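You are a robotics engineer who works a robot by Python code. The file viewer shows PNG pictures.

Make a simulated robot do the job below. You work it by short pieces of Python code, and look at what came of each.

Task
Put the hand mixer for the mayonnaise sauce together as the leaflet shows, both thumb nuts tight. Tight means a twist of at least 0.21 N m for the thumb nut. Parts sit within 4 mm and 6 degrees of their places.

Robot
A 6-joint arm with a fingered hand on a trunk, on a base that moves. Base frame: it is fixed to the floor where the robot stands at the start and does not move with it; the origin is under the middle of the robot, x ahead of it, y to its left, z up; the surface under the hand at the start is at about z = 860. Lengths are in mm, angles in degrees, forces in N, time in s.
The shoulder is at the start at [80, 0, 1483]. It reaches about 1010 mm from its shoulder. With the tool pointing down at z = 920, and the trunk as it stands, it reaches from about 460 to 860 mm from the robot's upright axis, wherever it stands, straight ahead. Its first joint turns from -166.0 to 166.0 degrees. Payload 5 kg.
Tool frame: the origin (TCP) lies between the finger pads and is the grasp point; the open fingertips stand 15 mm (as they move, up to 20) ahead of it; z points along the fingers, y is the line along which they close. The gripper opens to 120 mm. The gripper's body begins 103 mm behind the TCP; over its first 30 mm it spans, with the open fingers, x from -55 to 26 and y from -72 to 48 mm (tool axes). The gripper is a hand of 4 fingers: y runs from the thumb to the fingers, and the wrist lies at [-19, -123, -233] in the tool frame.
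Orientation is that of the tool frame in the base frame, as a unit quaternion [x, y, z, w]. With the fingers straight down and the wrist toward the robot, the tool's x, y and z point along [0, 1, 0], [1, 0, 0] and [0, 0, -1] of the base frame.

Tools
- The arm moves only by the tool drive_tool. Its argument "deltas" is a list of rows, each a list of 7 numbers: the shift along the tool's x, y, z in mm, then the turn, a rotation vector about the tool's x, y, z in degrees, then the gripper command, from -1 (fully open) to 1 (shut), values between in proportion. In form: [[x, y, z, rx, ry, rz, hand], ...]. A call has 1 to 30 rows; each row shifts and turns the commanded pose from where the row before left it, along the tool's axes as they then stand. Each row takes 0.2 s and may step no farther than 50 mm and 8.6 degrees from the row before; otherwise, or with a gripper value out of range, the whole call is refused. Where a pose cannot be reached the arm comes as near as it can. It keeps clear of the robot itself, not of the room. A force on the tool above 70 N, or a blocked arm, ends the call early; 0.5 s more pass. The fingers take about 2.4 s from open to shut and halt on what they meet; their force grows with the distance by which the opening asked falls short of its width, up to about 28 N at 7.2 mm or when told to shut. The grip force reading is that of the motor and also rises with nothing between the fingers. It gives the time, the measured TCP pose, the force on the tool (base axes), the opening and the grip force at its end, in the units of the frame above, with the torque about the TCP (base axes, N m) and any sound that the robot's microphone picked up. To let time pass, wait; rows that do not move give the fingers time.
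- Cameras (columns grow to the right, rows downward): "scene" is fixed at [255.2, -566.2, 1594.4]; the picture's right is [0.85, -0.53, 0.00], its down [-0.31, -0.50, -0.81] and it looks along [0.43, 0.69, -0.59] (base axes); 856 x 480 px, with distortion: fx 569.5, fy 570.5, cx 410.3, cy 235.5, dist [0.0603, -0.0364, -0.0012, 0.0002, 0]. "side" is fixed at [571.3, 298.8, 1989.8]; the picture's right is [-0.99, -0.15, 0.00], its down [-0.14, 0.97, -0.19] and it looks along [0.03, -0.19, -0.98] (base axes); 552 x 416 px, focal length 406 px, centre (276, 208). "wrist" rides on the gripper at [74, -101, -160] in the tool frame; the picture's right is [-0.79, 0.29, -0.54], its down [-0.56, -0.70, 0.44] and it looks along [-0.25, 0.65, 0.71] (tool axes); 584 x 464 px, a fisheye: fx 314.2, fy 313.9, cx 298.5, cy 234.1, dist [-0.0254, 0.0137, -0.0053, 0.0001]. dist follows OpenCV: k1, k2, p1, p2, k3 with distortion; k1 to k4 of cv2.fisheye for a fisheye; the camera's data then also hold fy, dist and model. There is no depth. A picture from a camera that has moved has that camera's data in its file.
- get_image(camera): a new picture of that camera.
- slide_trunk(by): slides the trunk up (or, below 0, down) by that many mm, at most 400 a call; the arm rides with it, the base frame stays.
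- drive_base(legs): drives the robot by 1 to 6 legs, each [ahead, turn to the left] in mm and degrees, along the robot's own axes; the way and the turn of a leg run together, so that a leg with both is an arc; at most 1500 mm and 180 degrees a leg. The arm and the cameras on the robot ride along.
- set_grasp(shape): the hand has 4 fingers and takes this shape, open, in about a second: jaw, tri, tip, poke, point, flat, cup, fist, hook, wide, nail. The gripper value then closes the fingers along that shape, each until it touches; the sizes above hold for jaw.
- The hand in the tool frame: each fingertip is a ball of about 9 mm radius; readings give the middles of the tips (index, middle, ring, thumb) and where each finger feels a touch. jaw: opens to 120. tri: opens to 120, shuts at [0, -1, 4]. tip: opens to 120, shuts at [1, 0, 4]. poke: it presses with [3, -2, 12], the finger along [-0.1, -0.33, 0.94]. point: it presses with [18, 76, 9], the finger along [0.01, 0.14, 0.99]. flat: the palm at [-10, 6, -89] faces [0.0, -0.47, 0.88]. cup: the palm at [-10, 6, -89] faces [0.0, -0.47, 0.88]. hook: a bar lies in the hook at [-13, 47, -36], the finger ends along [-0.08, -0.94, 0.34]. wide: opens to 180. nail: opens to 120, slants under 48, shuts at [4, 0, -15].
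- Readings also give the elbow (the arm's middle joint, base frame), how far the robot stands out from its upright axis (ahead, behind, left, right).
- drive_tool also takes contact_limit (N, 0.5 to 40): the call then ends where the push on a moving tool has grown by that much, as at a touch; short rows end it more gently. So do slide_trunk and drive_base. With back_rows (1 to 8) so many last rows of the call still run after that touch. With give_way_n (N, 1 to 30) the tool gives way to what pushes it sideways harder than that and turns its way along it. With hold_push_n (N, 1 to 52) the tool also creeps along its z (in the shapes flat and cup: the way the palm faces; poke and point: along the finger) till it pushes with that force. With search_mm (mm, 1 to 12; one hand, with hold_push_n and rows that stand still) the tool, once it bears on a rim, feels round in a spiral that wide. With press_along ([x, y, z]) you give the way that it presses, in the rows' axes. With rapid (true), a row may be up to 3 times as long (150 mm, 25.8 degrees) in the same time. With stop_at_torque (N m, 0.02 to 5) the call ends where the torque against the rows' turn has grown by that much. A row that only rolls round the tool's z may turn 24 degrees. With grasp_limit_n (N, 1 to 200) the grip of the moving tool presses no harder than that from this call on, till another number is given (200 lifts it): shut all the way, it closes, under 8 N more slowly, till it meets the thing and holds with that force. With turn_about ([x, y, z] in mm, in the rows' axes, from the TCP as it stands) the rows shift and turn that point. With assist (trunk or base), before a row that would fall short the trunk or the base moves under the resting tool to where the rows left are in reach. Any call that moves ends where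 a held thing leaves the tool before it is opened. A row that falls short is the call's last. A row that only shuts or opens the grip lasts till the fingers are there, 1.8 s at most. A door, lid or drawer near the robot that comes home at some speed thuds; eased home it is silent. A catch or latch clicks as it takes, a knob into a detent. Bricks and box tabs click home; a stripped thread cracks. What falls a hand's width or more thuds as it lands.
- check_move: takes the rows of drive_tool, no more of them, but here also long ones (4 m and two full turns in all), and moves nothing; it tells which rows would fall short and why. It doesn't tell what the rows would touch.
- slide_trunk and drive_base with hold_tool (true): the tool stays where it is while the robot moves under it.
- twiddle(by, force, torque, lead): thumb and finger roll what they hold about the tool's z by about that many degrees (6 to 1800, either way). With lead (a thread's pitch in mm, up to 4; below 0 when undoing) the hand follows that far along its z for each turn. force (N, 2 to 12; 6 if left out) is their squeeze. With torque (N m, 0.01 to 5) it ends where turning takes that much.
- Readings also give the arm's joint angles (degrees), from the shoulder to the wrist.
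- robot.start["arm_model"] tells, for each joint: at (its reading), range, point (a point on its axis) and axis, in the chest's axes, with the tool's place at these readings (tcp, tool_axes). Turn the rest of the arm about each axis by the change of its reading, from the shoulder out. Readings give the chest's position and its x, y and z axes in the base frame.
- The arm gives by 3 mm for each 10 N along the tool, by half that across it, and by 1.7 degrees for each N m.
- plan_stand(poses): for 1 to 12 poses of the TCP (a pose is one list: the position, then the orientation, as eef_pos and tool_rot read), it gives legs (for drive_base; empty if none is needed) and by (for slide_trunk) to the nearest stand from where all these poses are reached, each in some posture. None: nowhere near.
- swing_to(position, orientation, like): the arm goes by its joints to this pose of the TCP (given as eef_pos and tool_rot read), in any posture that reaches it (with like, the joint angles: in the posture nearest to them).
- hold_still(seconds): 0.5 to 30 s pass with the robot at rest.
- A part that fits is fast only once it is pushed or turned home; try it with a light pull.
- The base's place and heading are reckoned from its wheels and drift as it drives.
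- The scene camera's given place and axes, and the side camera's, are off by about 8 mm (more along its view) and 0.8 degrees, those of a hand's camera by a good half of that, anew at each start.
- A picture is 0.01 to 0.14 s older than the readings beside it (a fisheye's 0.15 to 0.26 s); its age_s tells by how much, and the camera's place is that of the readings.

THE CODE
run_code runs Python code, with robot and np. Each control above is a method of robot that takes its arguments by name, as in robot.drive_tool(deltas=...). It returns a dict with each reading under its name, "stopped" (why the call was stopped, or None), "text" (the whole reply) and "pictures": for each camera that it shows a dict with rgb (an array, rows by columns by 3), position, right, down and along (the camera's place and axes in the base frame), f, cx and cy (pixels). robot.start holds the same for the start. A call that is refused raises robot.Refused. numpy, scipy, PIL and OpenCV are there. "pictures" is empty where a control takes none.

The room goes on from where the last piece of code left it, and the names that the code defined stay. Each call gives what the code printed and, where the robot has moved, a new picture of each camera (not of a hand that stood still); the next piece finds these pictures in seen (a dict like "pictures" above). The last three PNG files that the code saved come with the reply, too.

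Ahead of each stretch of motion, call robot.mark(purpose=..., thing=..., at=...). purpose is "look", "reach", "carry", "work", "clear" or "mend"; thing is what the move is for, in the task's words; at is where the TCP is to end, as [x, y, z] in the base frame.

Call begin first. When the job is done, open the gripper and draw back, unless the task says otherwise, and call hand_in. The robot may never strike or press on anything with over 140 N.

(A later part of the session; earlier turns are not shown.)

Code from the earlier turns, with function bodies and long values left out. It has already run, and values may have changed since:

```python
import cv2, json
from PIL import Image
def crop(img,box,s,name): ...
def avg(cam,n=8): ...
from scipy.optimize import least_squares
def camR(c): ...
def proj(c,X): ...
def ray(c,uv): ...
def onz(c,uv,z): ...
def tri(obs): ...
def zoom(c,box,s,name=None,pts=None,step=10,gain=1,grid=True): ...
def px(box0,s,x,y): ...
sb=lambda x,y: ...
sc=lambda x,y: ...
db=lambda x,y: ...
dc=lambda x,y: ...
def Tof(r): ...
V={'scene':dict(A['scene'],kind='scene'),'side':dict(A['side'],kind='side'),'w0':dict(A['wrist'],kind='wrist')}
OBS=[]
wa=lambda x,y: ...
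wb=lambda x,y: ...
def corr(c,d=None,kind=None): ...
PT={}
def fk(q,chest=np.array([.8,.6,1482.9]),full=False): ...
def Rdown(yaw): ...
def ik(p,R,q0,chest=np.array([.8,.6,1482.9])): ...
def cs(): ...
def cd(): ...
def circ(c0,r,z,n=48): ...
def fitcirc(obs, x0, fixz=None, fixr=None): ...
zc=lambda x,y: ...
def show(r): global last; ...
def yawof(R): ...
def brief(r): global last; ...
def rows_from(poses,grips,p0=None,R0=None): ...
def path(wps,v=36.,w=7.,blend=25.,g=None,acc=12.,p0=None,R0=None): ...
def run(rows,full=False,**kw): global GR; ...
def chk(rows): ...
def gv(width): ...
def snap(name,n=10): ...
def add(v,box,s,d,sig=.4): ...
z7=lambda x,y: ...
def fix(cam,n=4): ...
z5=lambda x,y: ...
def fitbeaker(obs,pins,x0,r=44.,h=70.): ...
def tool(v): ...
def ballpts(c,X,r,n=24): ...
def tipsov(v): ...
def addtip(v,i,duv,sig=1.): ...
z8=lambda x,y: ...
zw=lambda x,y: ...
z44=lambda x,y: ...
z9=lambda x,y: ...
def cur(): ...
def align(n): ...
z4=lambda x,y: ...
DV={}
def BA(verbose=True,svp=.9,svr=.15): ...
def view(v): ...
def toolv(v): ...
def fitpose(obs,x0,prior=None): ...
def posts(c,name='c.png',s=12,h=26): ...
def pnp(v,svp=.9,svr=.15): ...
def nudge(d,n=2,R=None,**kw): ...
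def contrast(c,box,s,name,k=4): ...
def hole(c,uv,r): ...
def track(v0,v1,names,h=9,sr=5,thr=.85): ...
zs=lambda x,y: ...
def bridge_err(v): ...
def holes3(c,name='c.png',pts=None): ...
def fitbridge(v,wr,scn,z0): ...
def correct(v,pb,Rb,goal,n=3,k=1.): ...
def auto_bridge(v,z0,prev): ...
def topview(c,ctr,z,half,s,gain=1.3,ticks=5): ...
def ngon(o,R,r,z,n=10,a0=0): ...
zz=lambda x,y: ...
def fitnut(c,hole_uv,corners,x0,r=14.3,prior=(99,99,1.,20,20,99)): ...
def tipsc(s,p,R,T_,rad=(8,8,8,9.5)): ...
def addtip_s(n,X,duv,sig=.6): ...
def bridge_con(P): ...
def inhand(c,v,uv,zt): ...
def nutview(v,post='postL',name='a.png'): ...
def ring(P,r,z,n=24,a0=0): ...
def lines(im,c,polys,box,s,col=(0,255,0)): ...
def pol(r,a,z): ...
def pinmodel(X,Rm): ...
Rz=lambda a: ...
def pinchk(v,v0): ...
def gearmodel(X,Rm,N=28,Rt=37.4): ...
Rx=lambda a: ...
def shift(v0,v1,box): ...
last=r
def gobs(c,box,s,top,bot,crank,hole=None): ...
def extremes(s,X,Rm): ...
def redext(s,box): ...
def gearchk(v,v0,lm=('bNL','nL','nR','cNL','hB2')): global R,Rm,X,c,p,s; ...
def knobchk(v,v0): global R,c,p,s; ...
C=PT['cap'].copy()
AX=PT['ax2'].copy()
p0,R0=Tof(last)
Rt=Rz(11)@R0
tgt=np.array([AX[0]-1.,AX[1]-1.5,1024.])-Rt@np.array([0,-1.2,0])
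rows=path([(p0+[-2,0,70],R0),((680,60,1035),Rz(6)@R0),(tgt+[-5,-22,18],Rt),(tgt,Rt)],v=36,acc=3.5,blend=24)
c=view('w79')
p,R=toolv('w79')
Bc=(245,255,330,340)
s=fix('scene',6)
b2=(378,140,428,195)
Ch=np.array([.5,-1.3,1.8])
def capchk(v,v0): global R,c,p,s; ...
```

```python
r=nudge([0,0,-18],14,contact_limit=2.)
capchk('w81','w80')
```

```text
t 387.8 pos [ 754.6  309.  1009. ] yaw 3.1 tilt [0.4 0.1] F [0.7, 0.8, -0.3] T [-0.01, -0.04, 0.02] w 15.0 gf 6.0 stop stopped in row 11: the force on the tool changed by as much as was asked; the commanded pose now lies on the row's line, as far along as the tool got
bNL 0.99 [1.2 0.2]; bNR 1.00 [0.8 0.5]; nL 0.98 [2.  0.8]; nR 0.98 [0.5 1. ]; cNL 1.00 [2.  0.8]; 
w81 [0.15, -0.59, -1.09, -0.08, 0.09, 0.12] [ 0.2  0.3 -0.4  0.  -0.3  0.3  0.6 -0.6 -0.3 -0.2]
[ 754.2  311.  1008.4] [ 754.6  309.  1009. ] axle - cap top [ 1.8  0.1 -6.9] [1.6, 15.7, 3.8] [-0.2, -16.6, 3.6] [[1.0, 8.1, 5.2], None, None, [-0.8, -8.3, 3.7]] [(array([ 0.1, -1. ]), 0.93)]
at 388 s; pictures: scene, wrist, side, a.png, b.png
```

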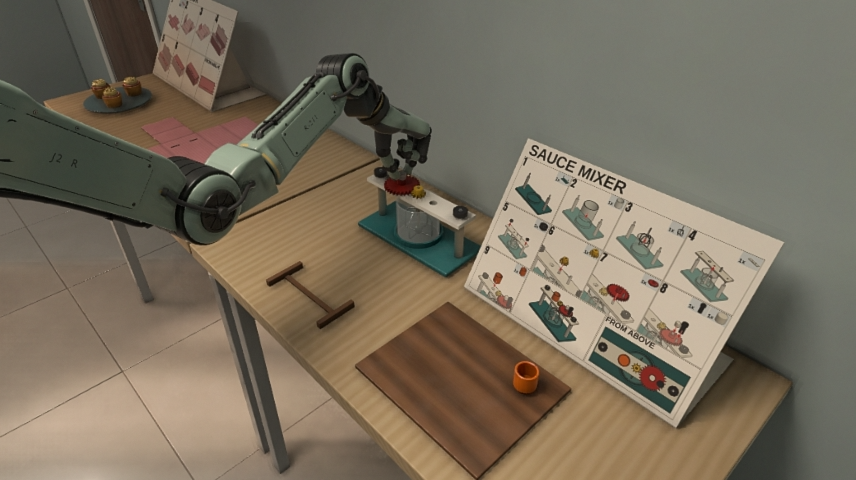

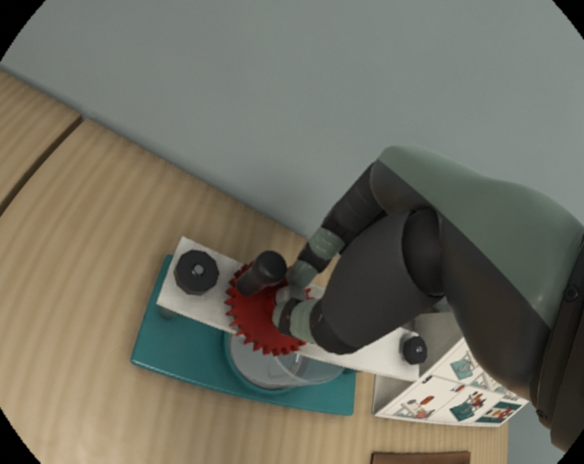

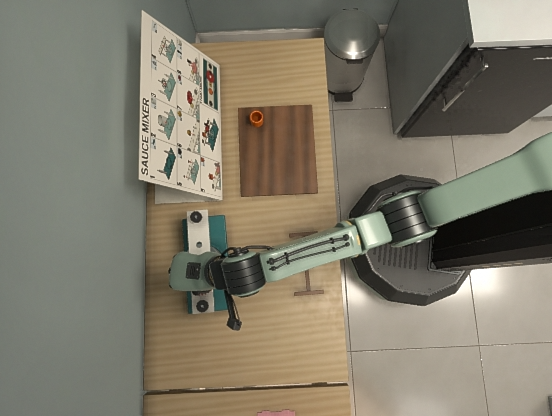

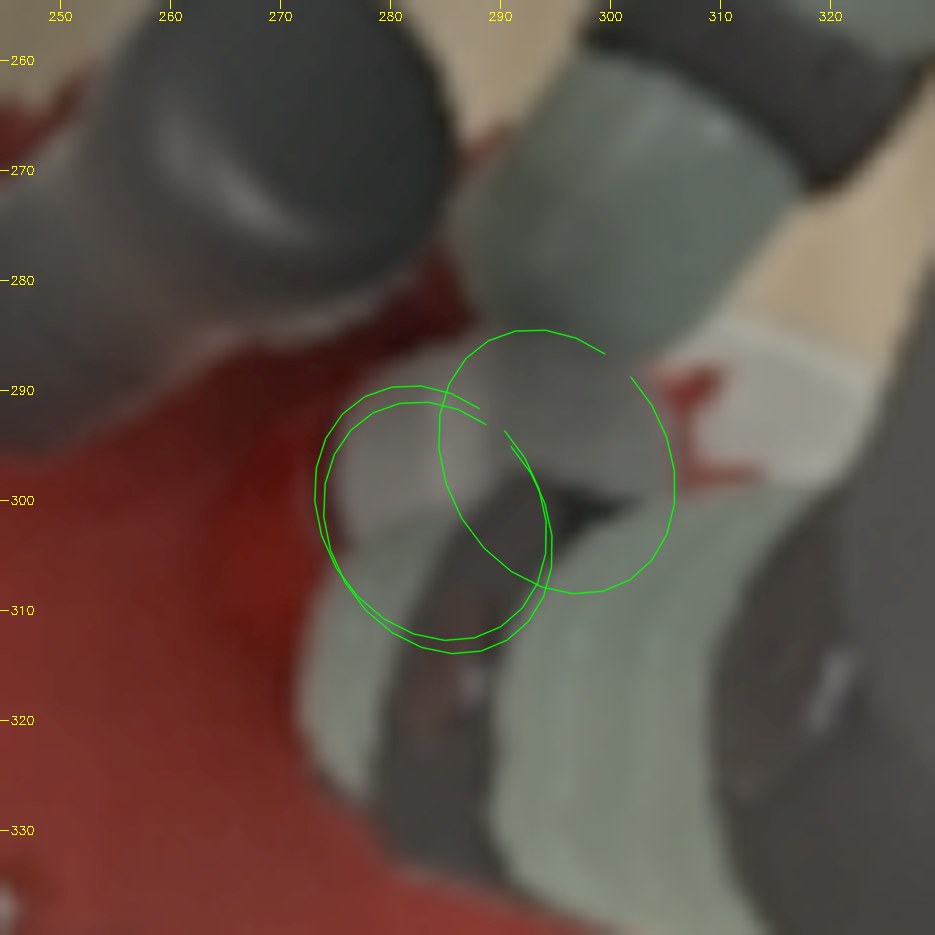

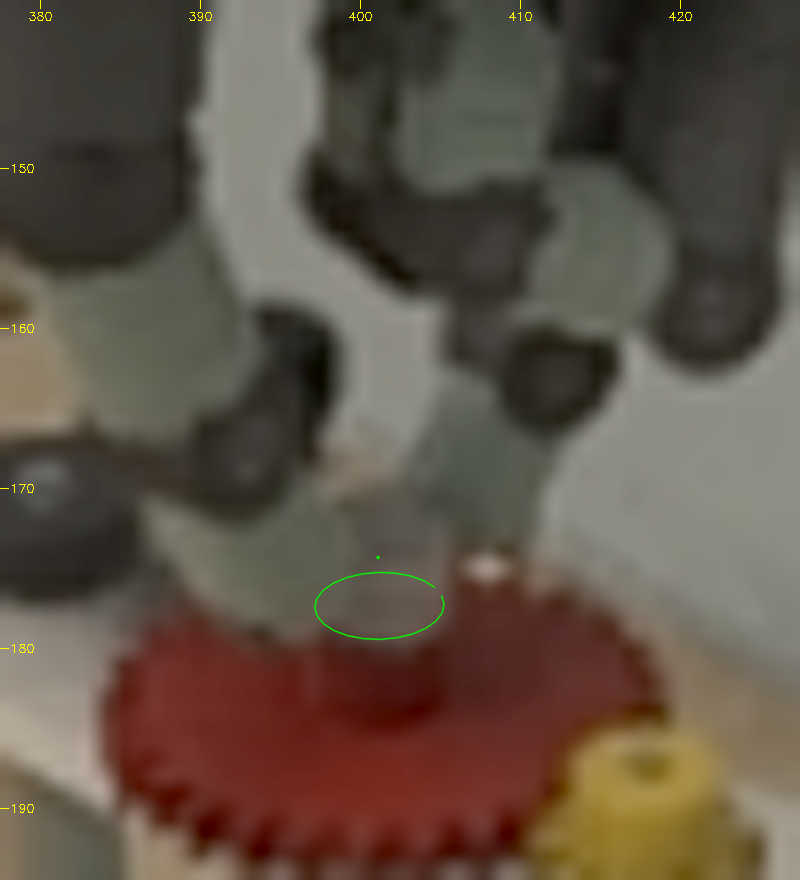

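```python
robot.mark(purpose='work',thing='cap',at=[755,311,1006])
r=nudge([.3,0,-5],7,contact_limit=5.)
print(r['text'][-400:])
capchk('w82','w81')
```

```text
t 389.5 pos [ 754.9  311.9 1006. ] yaw 3.1 tilt [0.5 0.2] F [0.4, 1.1, 3.5] T [0.0, 0.03, -0.03] w 15.0 gf 5.9 stop None
, -, [-0.1, -7.4, 2.9]]
joint angles: [-27.3, 38.2, 0.0, 66.8, -15.3, -70.7, 24.9]
elbow: [332.5, 130.0, 1186.4]
joints allow a turn about the tool's z of: [50.0, -80.0]
trunk travel left (down, up): [-762.0, 78.0]
robot x, y, heading: [0.1, 0.4, 0.1]
stands out: [806.0, 296.0, 395.0, 338.0]
chest position: [-1.2, -0.2, 1481.6]
chest axes: [[1.0, 0.0, 0.0003], [0.0, 1.0, 0.0], [-0.0003, 0.0, 1.0]]
bNL 1.00 [ 0.  -0.2]; bNR 1.00 [-0.2  0.2]; nL 0.98 [-0.2  0. ]; nR 1.00 [0. 0.]; cNL 1.00 [-0.2  0. ]; 
w82 [0.47, -0.94, 0.19, -0.0, 0.03, 0.03] [-0.4  0.5  0.4 -0.5  0.1 -0.1 -0.3  0.3  0.1 -0.2]
[ 754.2  311.5 1005.6] [ 754.9  311.9 1006. ] axle - cap top [ 1.9 -0.3 -4.1] [1.6, 15.7, 3.8] [-0.2, -16.6, 3.6] [[0.1, 8.8, 4.3], None, None, [-0.1, -7.4, 2.9]] [(array([-0.2,  0.2]), 0.94)]
at 389 s; pictures: scene, wrist, side, a.png, b.png
```

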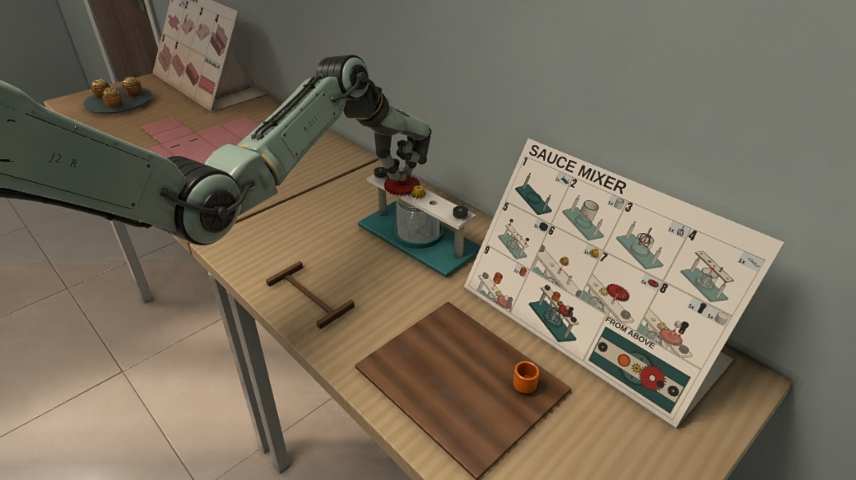

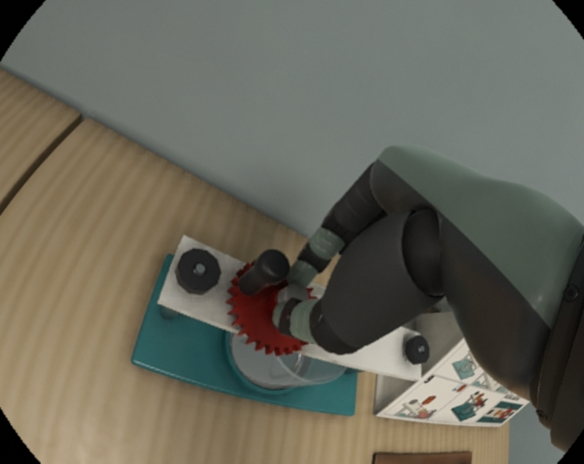

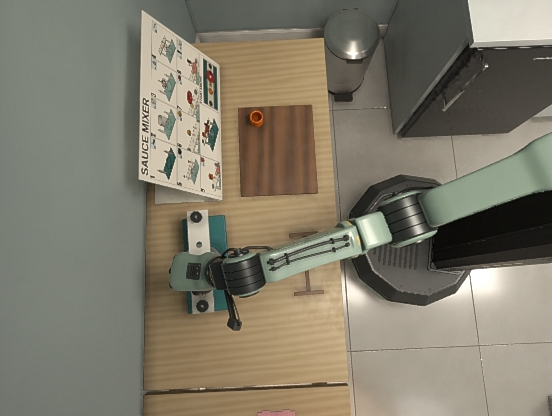

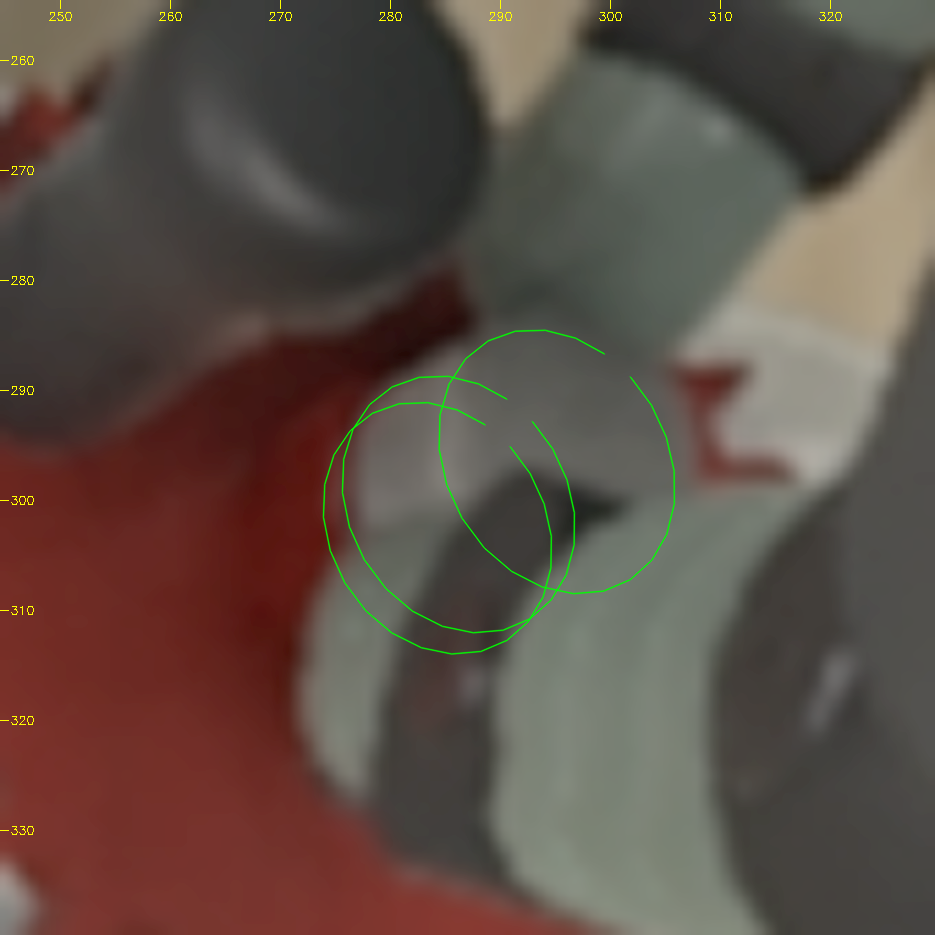

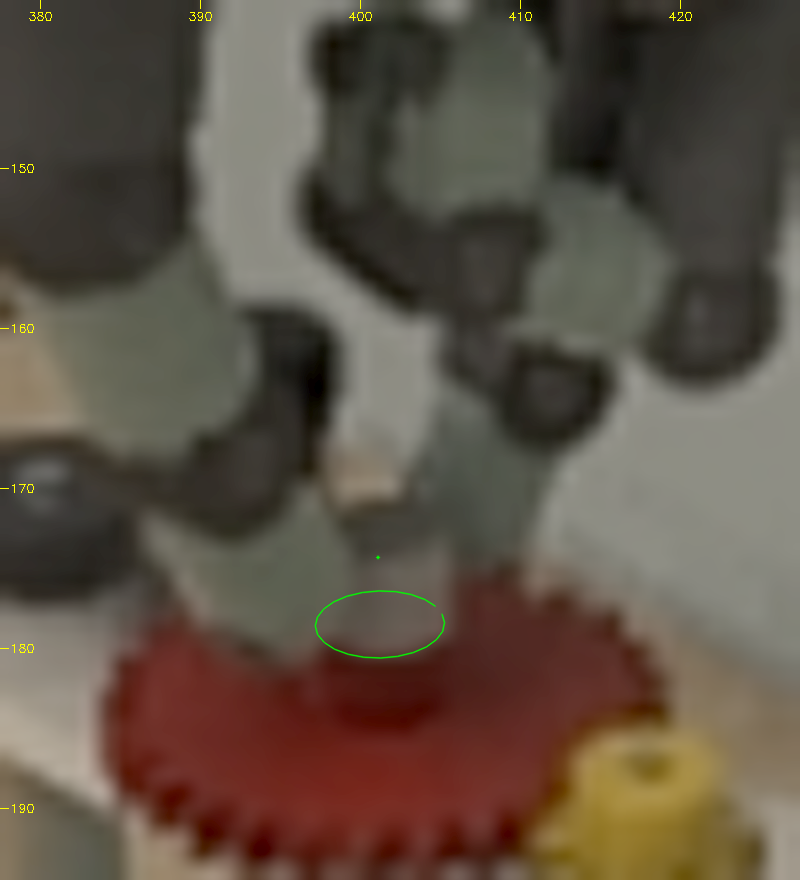

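```python
print({k:v for k,v in last.items() if 'sound' in k.lower()})
robot.mark(purpose='clear',thing='cap',at=[754,311,1040])
r=run([[0,0,-.6,0,0,0,gv(32)],[0,0,-.6,0,0,0,gv(34)]])
U=PT['cup'].copy()
robot.mark(purpose='reach',thing='cup',at=[694,-159,902])
p0,R0=Tof(last)
rows=path([(p0+[0,-1,45],3,gv(36)),((715,90,1035),9,gv(48)),((U[0],U[1]+10,972),13,gv(52)),((U[0]+.5,U[1]+1,932),13,gv(52))],v=42,acc=8,blend=24)
print(len(rows)); chk(rows)
r=run(rows)
snap('w83'); c=view('w83')
names=['cup','tNL','tFL','tFR','tNR','bNR','bNL']
pts=proj(c,[PT[n] for n in names]); print(dict(zip(names,pts.round(1).tolist())))
Image.fromarray(zoom(c,(0,0,420,464),2.4,pts=pts,gain=1.3,step=20)).save('b.png')
Bu=(230,250,330,350)
Image.fromarray(lines(zoom(c,Bu,9,gain=1.2),c,[ring(U,18,U[2]),ring(U,18,U[2]-32)],Bu,9)).save('a.png')
s=fix('scene',8); zoom(s,(360,140,480,230),9,'c.png',gain=1.4);
```

```text
{}
t 391.3 pos [ 753.8  311.1 1004.4] yaw 3.1 tilt [0.4 0.1] F [0.3, 0.1, -0.4] T [-0.01, 0.02, -0.01] w 35.7 gf 0.0 stop None
18
every row is in reach
fingertips at the last pose, as now bent (base frame): [[720.0, -154.0, 928.0], [692.0, -171.0, 990.0], [694.0, -193.0, 998.0], [668.0, -166.0, 930.0]]
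t 395.4 pos [ 694.4 -161.1  933.9] yaw 12.7 tilt [ 0.5 -0.1] F [0.2, 1.0, -0.7] T [-0.01, -0.01, -0.02] w 52.0 gf 0.0 stop None
{'cup': [277.3, 303.2], 'tNL': [-74.7, 310.7], 'tFL': [92.0, 131.5], 'tFR': [316.2, 296.4], 'tNR': [229.1, 520.5], 'bNR': [94.1, 81.6], 'bNL': [-8.8, 15.1]}
at 395 s; pictures: scene, wrist, side, b.png, a.png, c.png
```

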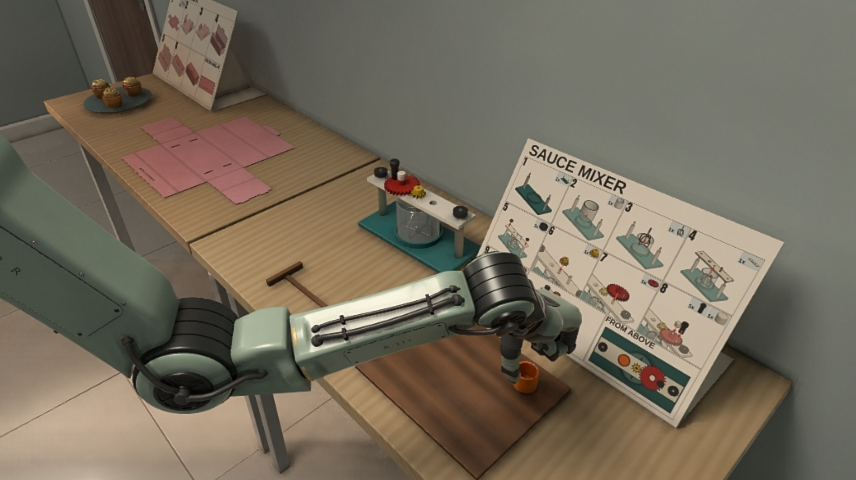

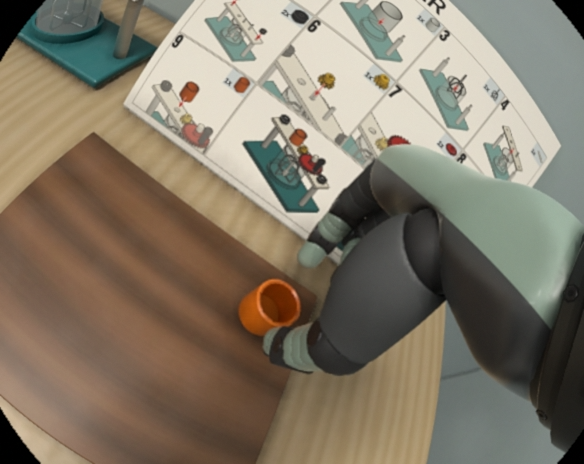

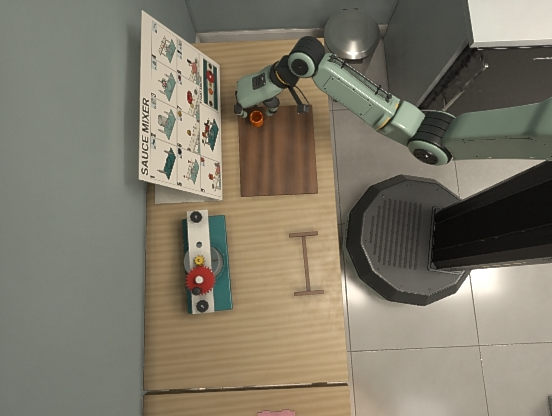

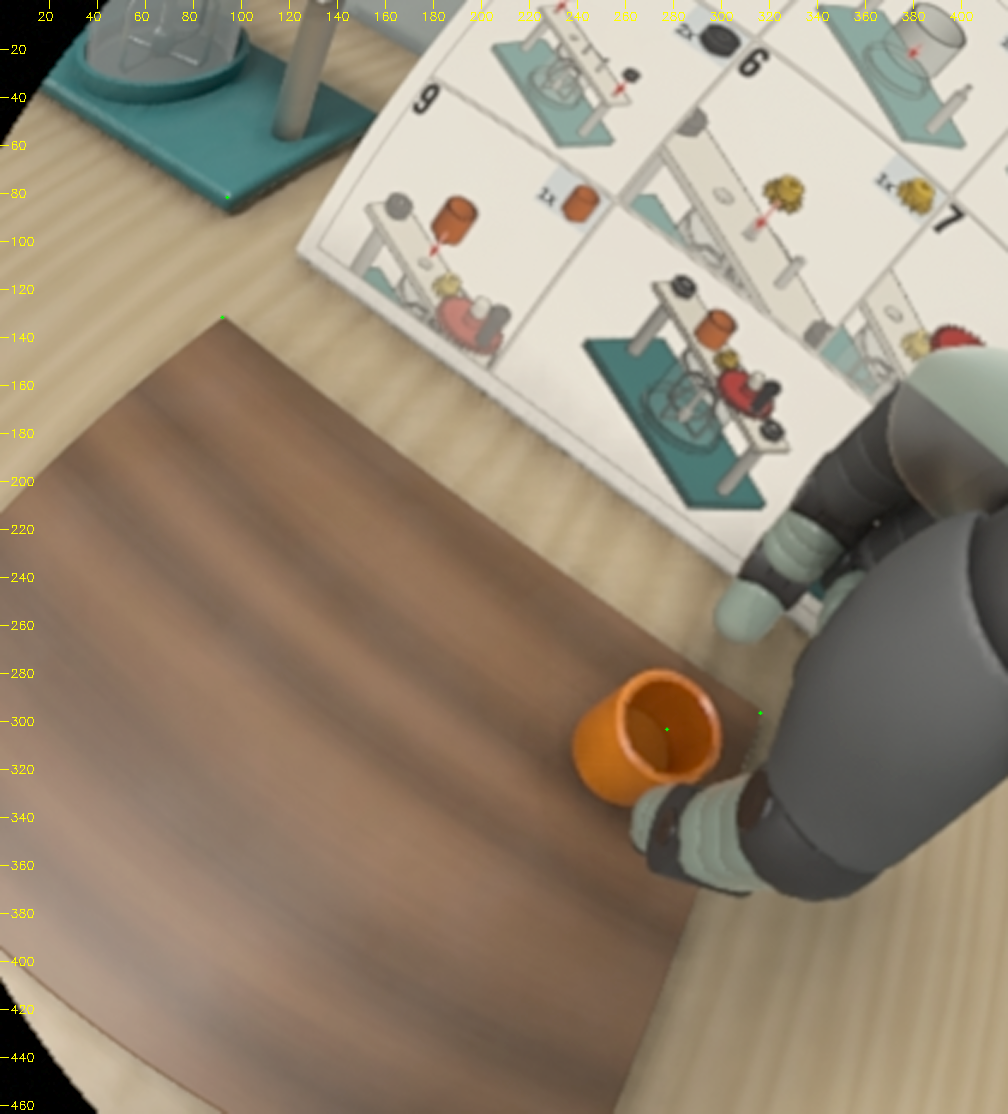

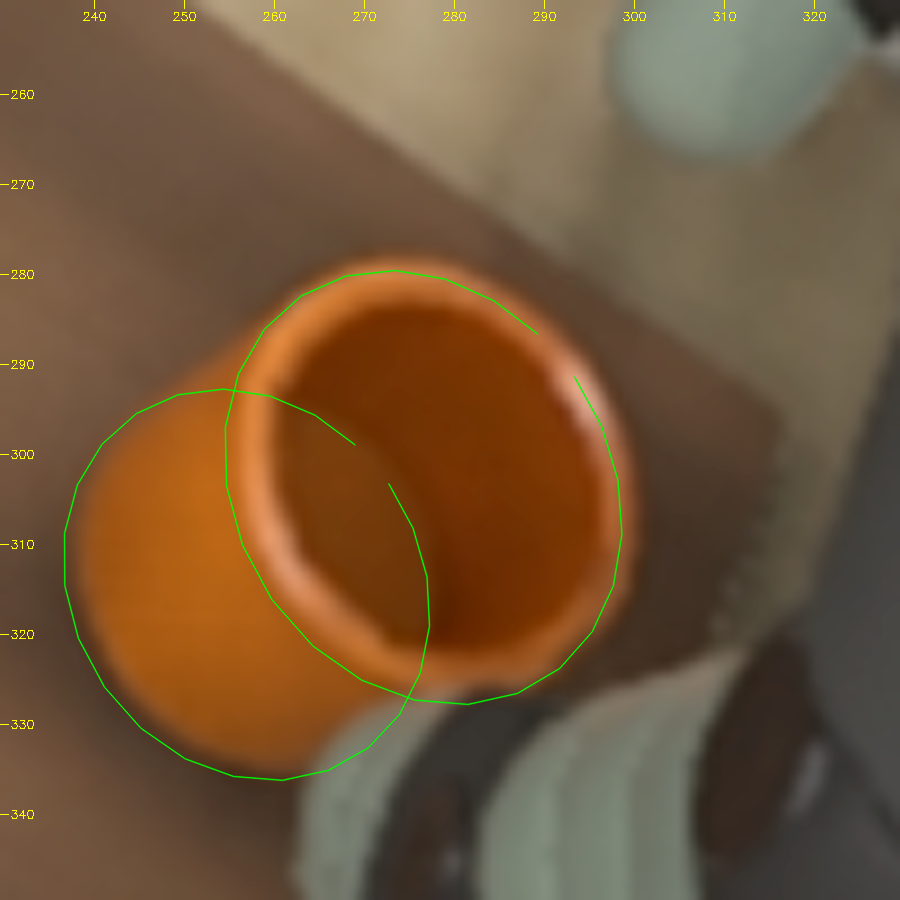

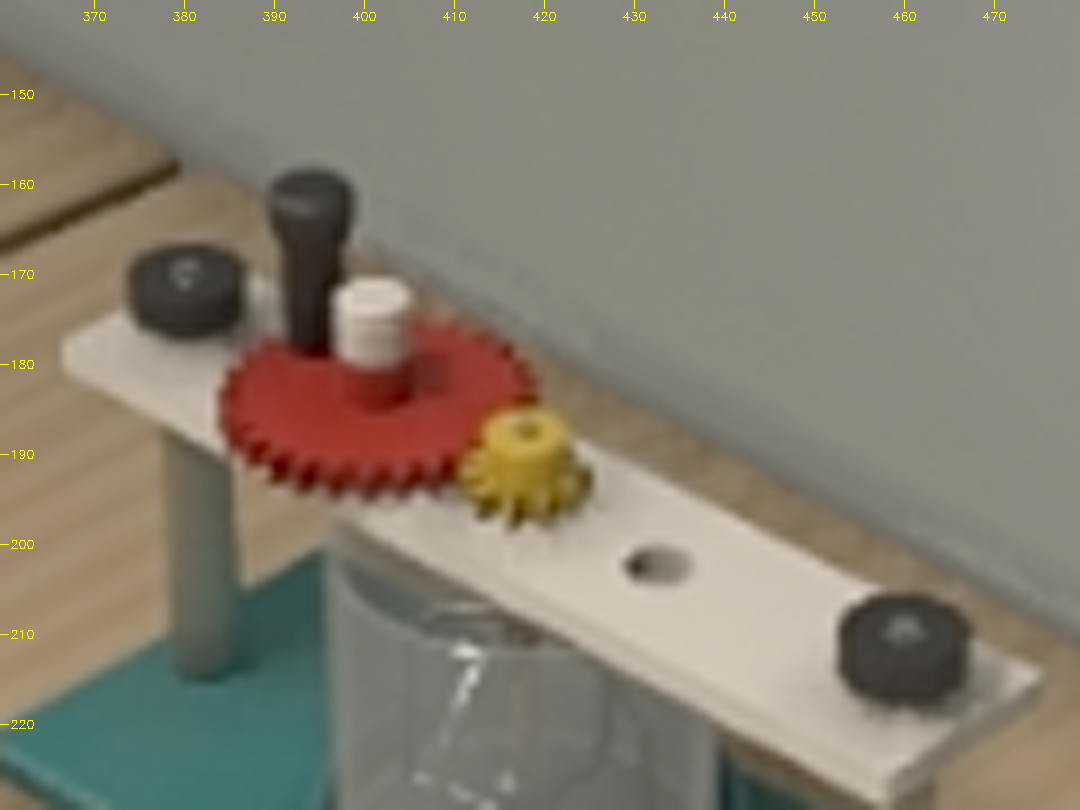

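```python
add('w83',(0,0),2.4,{'tFL':(225,317,.6),'tFR':(759,712,.8),'bNR':(229,199,1.)})
OBS.append(('w83','cup',np.array([278.5,302.2]),.4))
c=pnp('w83'); p,R=toolv('w83'); print(p,Tof(last)[0],(U-p)@R)
p0,R0=Tof(last); Rg=Rdown(13)
dlt=U-Rg@np.array([.3,-.7,-9.])-p; print(dlt)
rows=path([(p0+dlt*[1,1,.4],Rg),(p0+dlt,Rg,gv(48))],v=9,acc=3,blend=6,w=2)
r=run(rows,contact_limit=2.)
snap('w84'); track('w83','w84',['tFL','bNR','cup'],h=14,sr=6,thr=.8)
c=view('w84'); p,R=toolv('w84'); print(p,Tof(last)[0],(U-p)@R,last['fingertips'],last.get('touch'))
Bu=(245,240,345,340)
Image.fromarray(lines(zoom(c,Bu,9,gain=1.2),c,[ring(U,18,U[2]),ring(U,18,U[2]-32)],Bu,9)).save('a.png')
```

```text
w83 [-0.3, 0.34, -0.73, -0.0, 0.04, -0.04] [-0.3 -0.1  1.4 -0.4  0.1 -0.7 -0.6  0.5]
[ 693.  -160.8  934. ] [ 694.4 -161.1  933.9] [ 1.5  0.7 24.2]
[  1.3   1.5 -33.2]
t 397.3 pos [ 697.4 -157.8  899.7] yaw 13.2 tilt [-0.1  0.2] F [0.3, 0.8, -0.3] T [-0.02, -0.01, -0.02] w 49.4 gf 0.1 stop None
tFL 1.00 [ 1.5 -1. ]; bNR 0.99 [1.5 0.2]; cup 0.79 [-1.8 -4.8]; 
w84 [-0.39, 0.05, 0.16, -0.04, 0.11, 0.04] [-0.   1.4 -0.3 -1.5]
[ 695.4 -158.   899.7] [ 697.4 -157.8  899.7] [ -0.6  -2.1 -10.1] [[0.3, 33.2, 5.6], [-11.3, -4.9, -55.8], [-32.6, -7.8, -65.0], [0.9, -35.0, 2.7]] None
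at 397 s; pictures: scene, wrist, side, a.png
```

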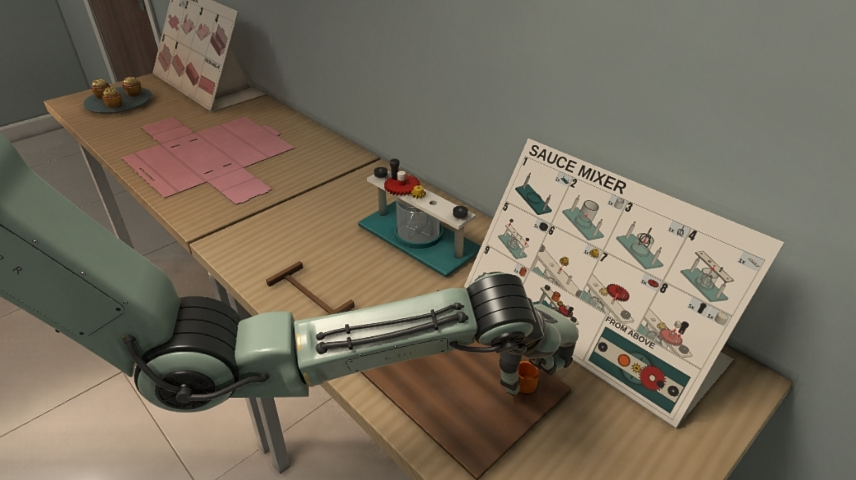

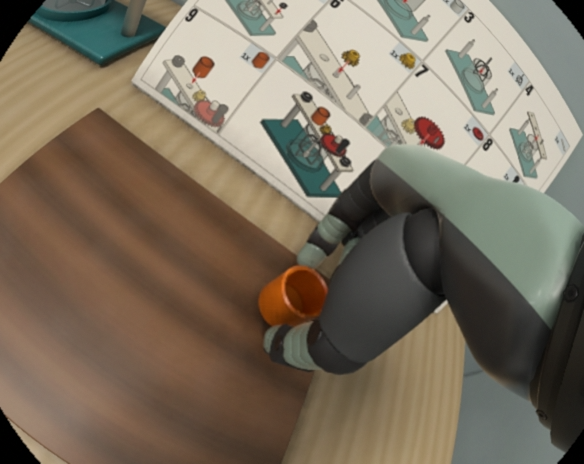

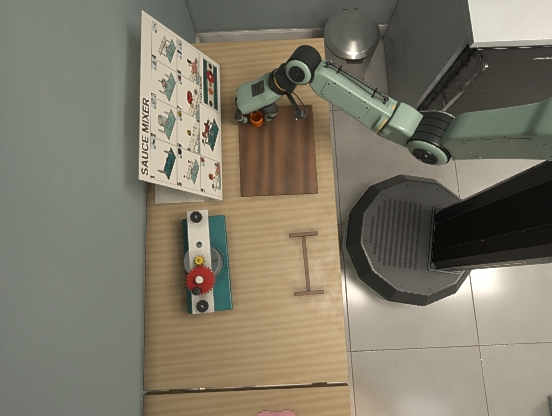

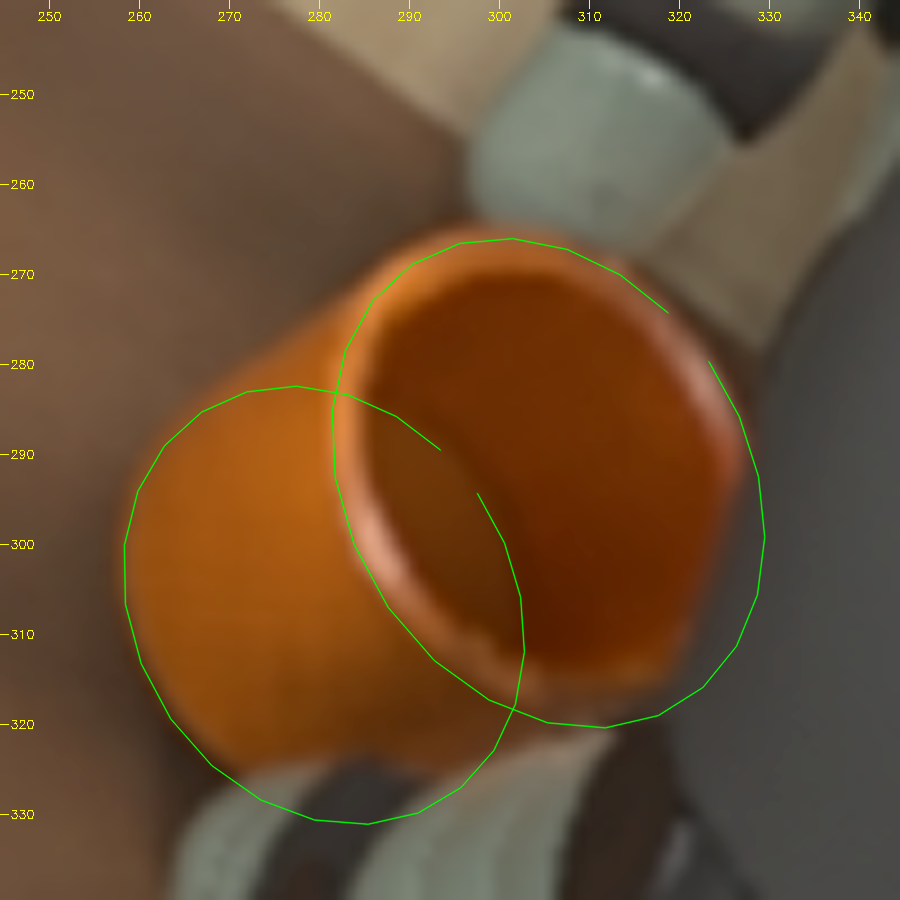

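```python
r=run([[0,0,0,0,0,0,gv(42)]]+[[0,0,0,0,0,0,1]]*7,grasp_limit_n=6)
print(last['fingertips'],last.get('touch'))
snap('w85'); c=view('w85'); p,R=toolv('w85'); print(p,Tof(last)[0],(U-p)@R)
Image.fromarray(np.hstack([zoom(view('w84'),Bu,7,gain=1.2),zoom(c,Bu,7,gain=1.2)])).save('a.png')
print([shift('w84','w85',b) for b in [(280,275,295,305),(256,290,268,315)]])
```

```text
t 399.8 pos [ 697.2 -157.7  899.8] yaw 13.2 tilt [-0.1  0.2] F [-0.3, 0.8, 0.3] T [-0.01, -0.05, 0.01] w 31.4 gf 6.4 stop None
[[1.0, 23.4, 4.9], [-10.5, -3.7, -67.2], [-33.5, -6.5, -76.6], [0.2, -25.7, 3.4]] [[-1.1, 17.8, 4.8], None, None, [-1.0, -17.8, 3.8]]
[ 696.3 -158.1  900. ] [ 697.2 -157.7  899.8] [-0.3 -2.9 -9.8]
[(array([ 3.1, -2.5]), 0.98), (array([ 2.4, -0.2]), 0.97)]
at 400 s; pictures: scene, wrist, side, a.png
```

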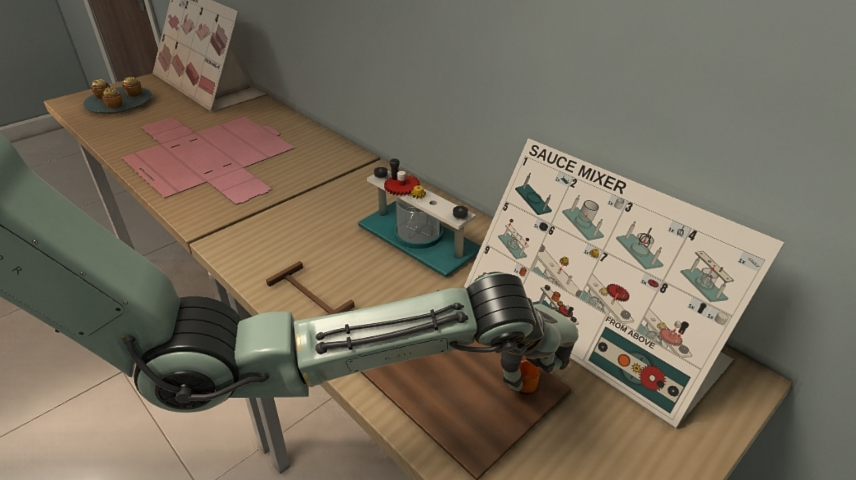

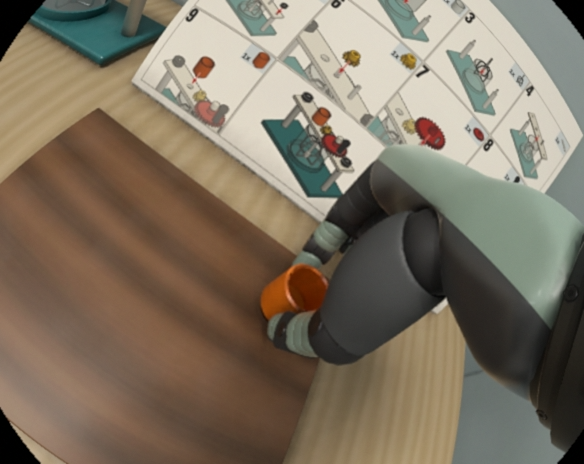

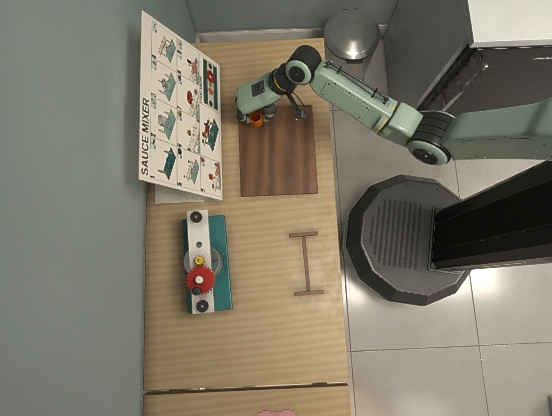

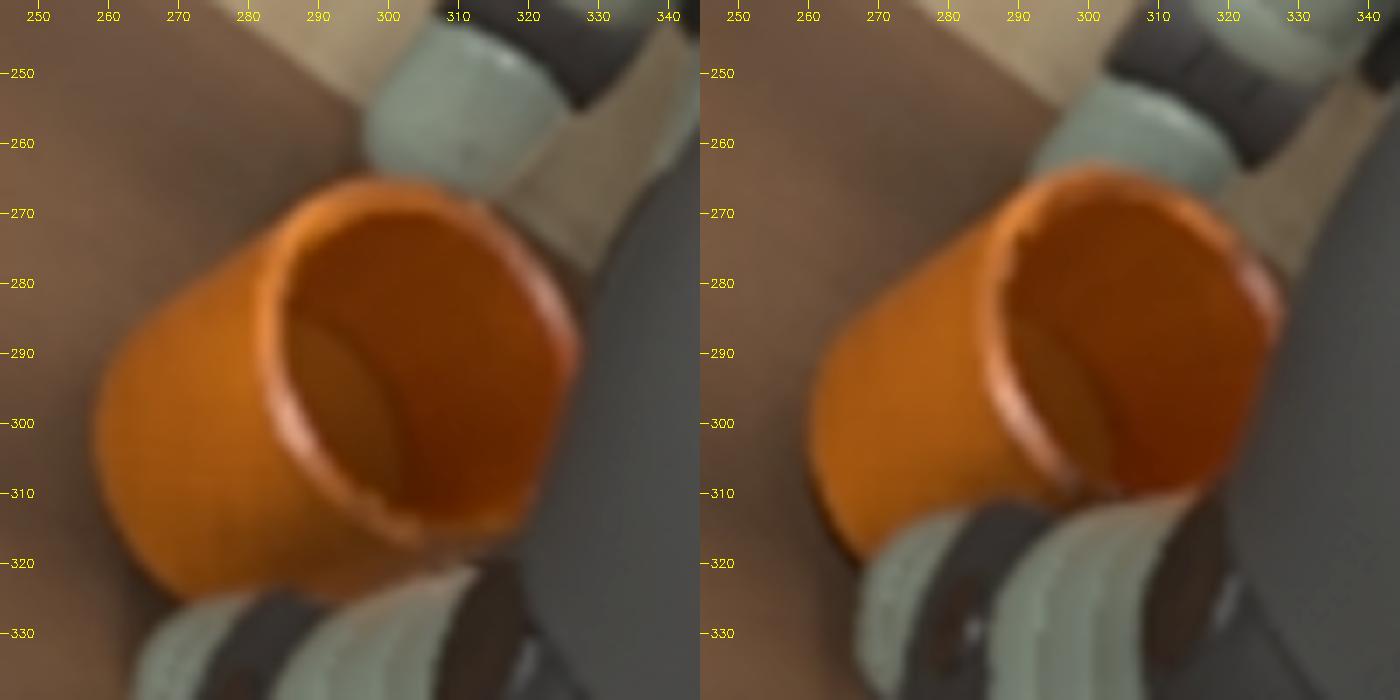

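```python
from scipy.spatial import ConvexHull
def cupedge(c,box=(250,250,335,335)):
    x0,y0,x1,y1=box; k=6
    im=cv2.resize(c['rgb'][y0:y1,x0:x1],None,fx=k,fy=k,interpolation=cv2.INTER_CUBIC).astype(np.float32)
    sat=(im[...,0]-im[...,2])/(im[...,0]+im[...,2]+1)
    m=(sat>.56).astype(np.uint8); m=cv2.morphologyEx(m,cv2.MORPH_CLOSE,np.ones((25,25),np.uint8))
    cn=max(cv2.findContours(m,cv2.RETR_EXTERNAL,cv2.CHAIN_APPROX_NONE)[0],key=len)[:,0,:]
    return (cn[::6]+.5)/k-.5+[x0,y0]
def innerrim(c,ctr):
    g=cv2.cvtColor(c['rgb'],cv2.COLOR_RGB2GRAY).astype(np.float32); out=[]
    from scipy.ndimage import gaussian_filter1d
    for a in np.radians(np.arange(135,335,8)):
        t=np.arange(10,32,.1); q=ctr+np.outer(t,[np.cos(a),np.sin(a)])
        v=cv2.remap(g,q[:,0].astype(np.float32)[None],q[:,1].astype(np.float32)[None],cv2.INTER_CUBIC)[0]
        d=gaussian_filter1d(v,7,order=1); i=np.argmax(d>.6*d.max()); i=i+np.argmax(d[i:i+20]); out.append(q[i])
    return np.array(out)
def polyd(P_,q):
    a=P_; b=np.roll(P_,-1,0); ab=b-a; t=np.clip(((q[:,None]-a)*ab).sum(2)/(ab*ab).sum(1),0,1); D=q[:,None]-(a+t[...,None]*ab); n=np.linalg.norm(D,axis=2); i=n.argmin(1)
    return n[np.arange(len(q)),i]*np.sign(np.cross(ab[i],D[np.arange(len(q)),i]))
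def cuprings(X,n,ro,ri,h):
    Rm=align(n).T; A=np.arange(0,360,6); return [np.array([X+Rm@pol(r_,a,z) for a in A]) for r_,z in ((ro,0),(ro,-h),(ri,0))]
def cupfit(v,x0,sig,name=None):
    c=view(v); E=cupedge(c); ctr=proj(c,x0[:3])[0]
    E=E[((E[:,0]<292)&(E[:,1]<308))|((E[:,0]<265)&(E[:,1]<314))]; I=innerrim(c,ctr)
    def f(x):
        a,b,i=[proj(c,q) for q in cuprings(x[:3],[x[3],x[4],1],*x[5:])]; H=np.vstack([a,b]); H=H[ConvexHull(H).vertices]
        return np.r_[polyd(H,E)/.8,polyd(i,I)/.5,(x-x0)/sig]
    so=least_squares(f,np.array(x0,float),loss='soft_l1',diff_step=1e-5,x_scale=[1,1,1,.02,.02,1,1,1]); x=so.x
    print(v,x[:3],'tilt',np.degrees(x[3:5]),x[5:],'rms',np.sqrt((so.fun**2).mean()).round(2),'sd',np.sqrt(np.diag(np.linalg.pinv(so.jac.T@so.jac)))*[1,1,1,57,57,1,1,1])
    if name: Image.fromarray(lines(zoom(c,Bu,9,gain=1.2,pts=np.vstack([E,I])),c,cuprings(x[:3],[x[3],x[4],1],*x[5:]),Bu,9,col=(0,128,255))).save(name)
    return x
x4=cupfit('w84',np.array([*U,0,0,18,15.5,32]),np.array([2,2,.1,.002,.002,2,2,3]),'a.png')
DV['w85']=DV['w84']+0; print(V['w85']['position']-V['w84']['position'])
x5=cupfit('w85',x4+[.5,-1.5,0,0,0,0,0,0],np.array([9,9,.5,.2,.2,.01,.01,.01]),'b.png')
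```

```text
w84 [ 693.7 -158.3  909.8] tilt [ 0. -0.] [17.8 15.  32.1] rms 0.54 sd [0.1 0.2 0.1 0.1 0.1 0.3 0.1 0.4]
[-0.2  0.1  0. ]
w85 [ 695.9 -158.7  910. ] tilt [-0.  0.] [17.8 15.  32.1] rms 1.02 sd [ 0.4  0.1  0.5 11.4 11.4  0.   0.   0. ]
at 400 s; pictures: a.png, b.png
```

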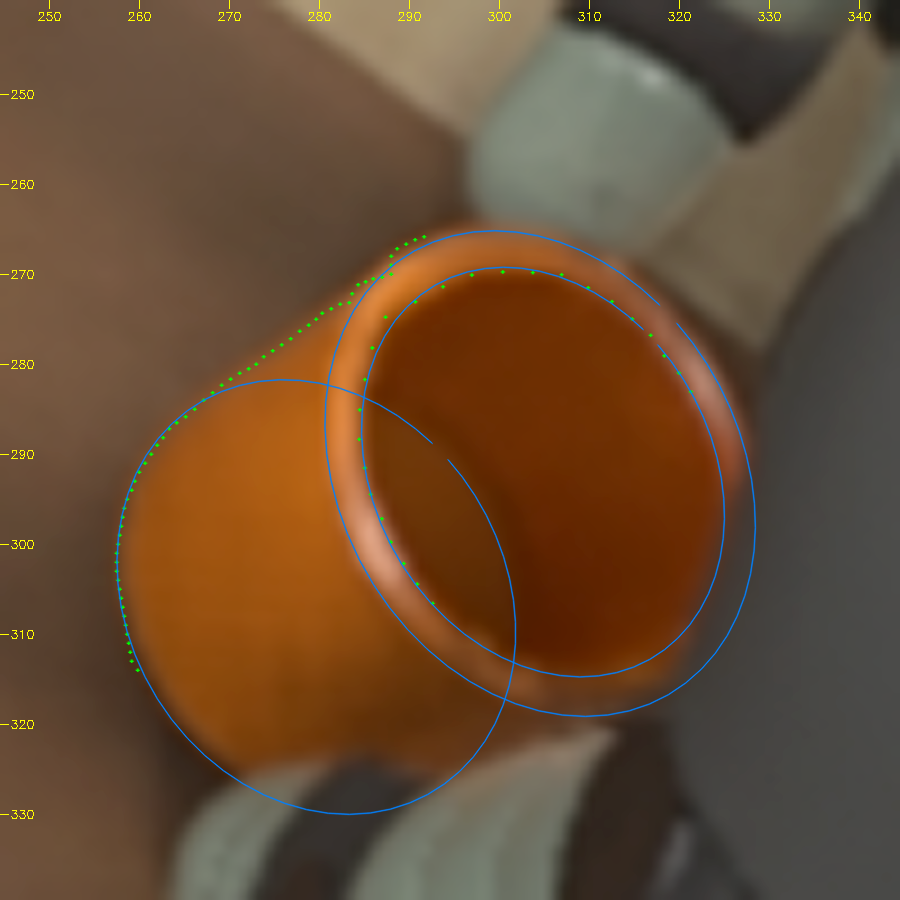

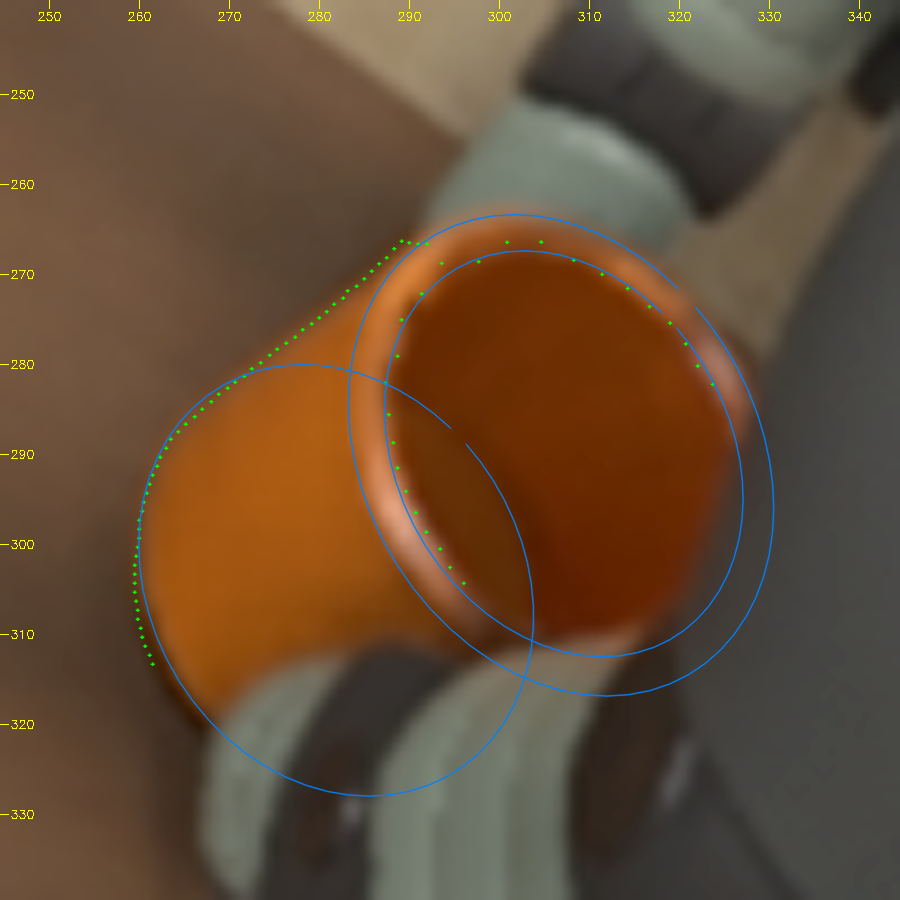

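```python
def cupfit(v,x0,sig,name=None,E=None):
    c=view(v); ctr=proj(c,x0[:3])[0]
    if E is None:
        E=cupedge(c); E=E[((E[:,0]<288)&(E[:,1]<308))|((E[:,0]<265)&(E[:,1]<308))]
    I=innerrim(c,ctr)
    def f(d):
        x=x0+d
        a,b,i=[proj(c,q) for q in cuprings(x[:3],[x[3],x[4],1],*x[5:])]; H=np.vstack([a,b]); H=H[ConvexHull(H).vertices]
        return np.r_[polyd(H,E)/.8,polyd(i,I)/.5,d/sig]
    J=lambda d:np.array([(f(d+e)-f(d-e))/(2*e.sum()) for e in np.diag([.02,.02,.02,1e-3,1e-3,.02,.02,.02])]).T
    so=least_squares(f,np.zeros(8),jac=J,loss='soft_l1',x_scale=[1,1,1,.02,.02,1,1,1]); x=x0+so.x
    print(v,x[:3],'tilt',np.degrees(x[3:5]),x[5:],'rms',np.sqrt((so.fun**2).mean()).round(2),'sd',np.sqrt(np.diag(np.linalg.pinv(so.jac.T@so.jac)))*[1,1,1,57,57,1,1,1])
    if name: Image.fromarray(lines(zoom(c,Bu,9,gain=1.2,pts=np.vstack([E,I])),c,cuprings(x[:3],[x[3],x[4],1],*x[5:]),Bu,9,col=(0,128,255))).save(name)
    return x
x4=cupfit('w84',np.array([*U,0,0,18,15.5,32]),np.array([2,2,.1,.002,.002,2,2,3]))
x5=cupfit('w85',x4+[2,-.5,.4,0,0,0,0,0],np.array([9,9,.4,.2,.2,.01,.01,.01]),'b.png')
p,R=toolv('w85'); n=np.array([x5[3],x5[4],1]); n/=np.linalg.norm(n); print((x5[:3]-p)@R,(x5[:3]-14*n-p)@R,(x5[:3]-42.5*n))
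```

```text
w84 [ 693.7 -158.2  909.8] tilt [0. 0.] [17.7 15.  32. ] rms 0.45 sd [0.1 0.2 0.1 0.1 0.1 0.3 0.1 0.5]
w85 [ 696.1 -158.3  910.2] tilt [3.  1.1] [17.7 15.  32. ] rms 0.6 sd [0.3 0.2 0.4 0.5 0.4 0.  0.  0. ]
[ -0.4   0.7 -10.5] [-0.6 -0.   3.5] [ 693.8 -159.1  867.8]
at 400 s; pictures: b.png
```

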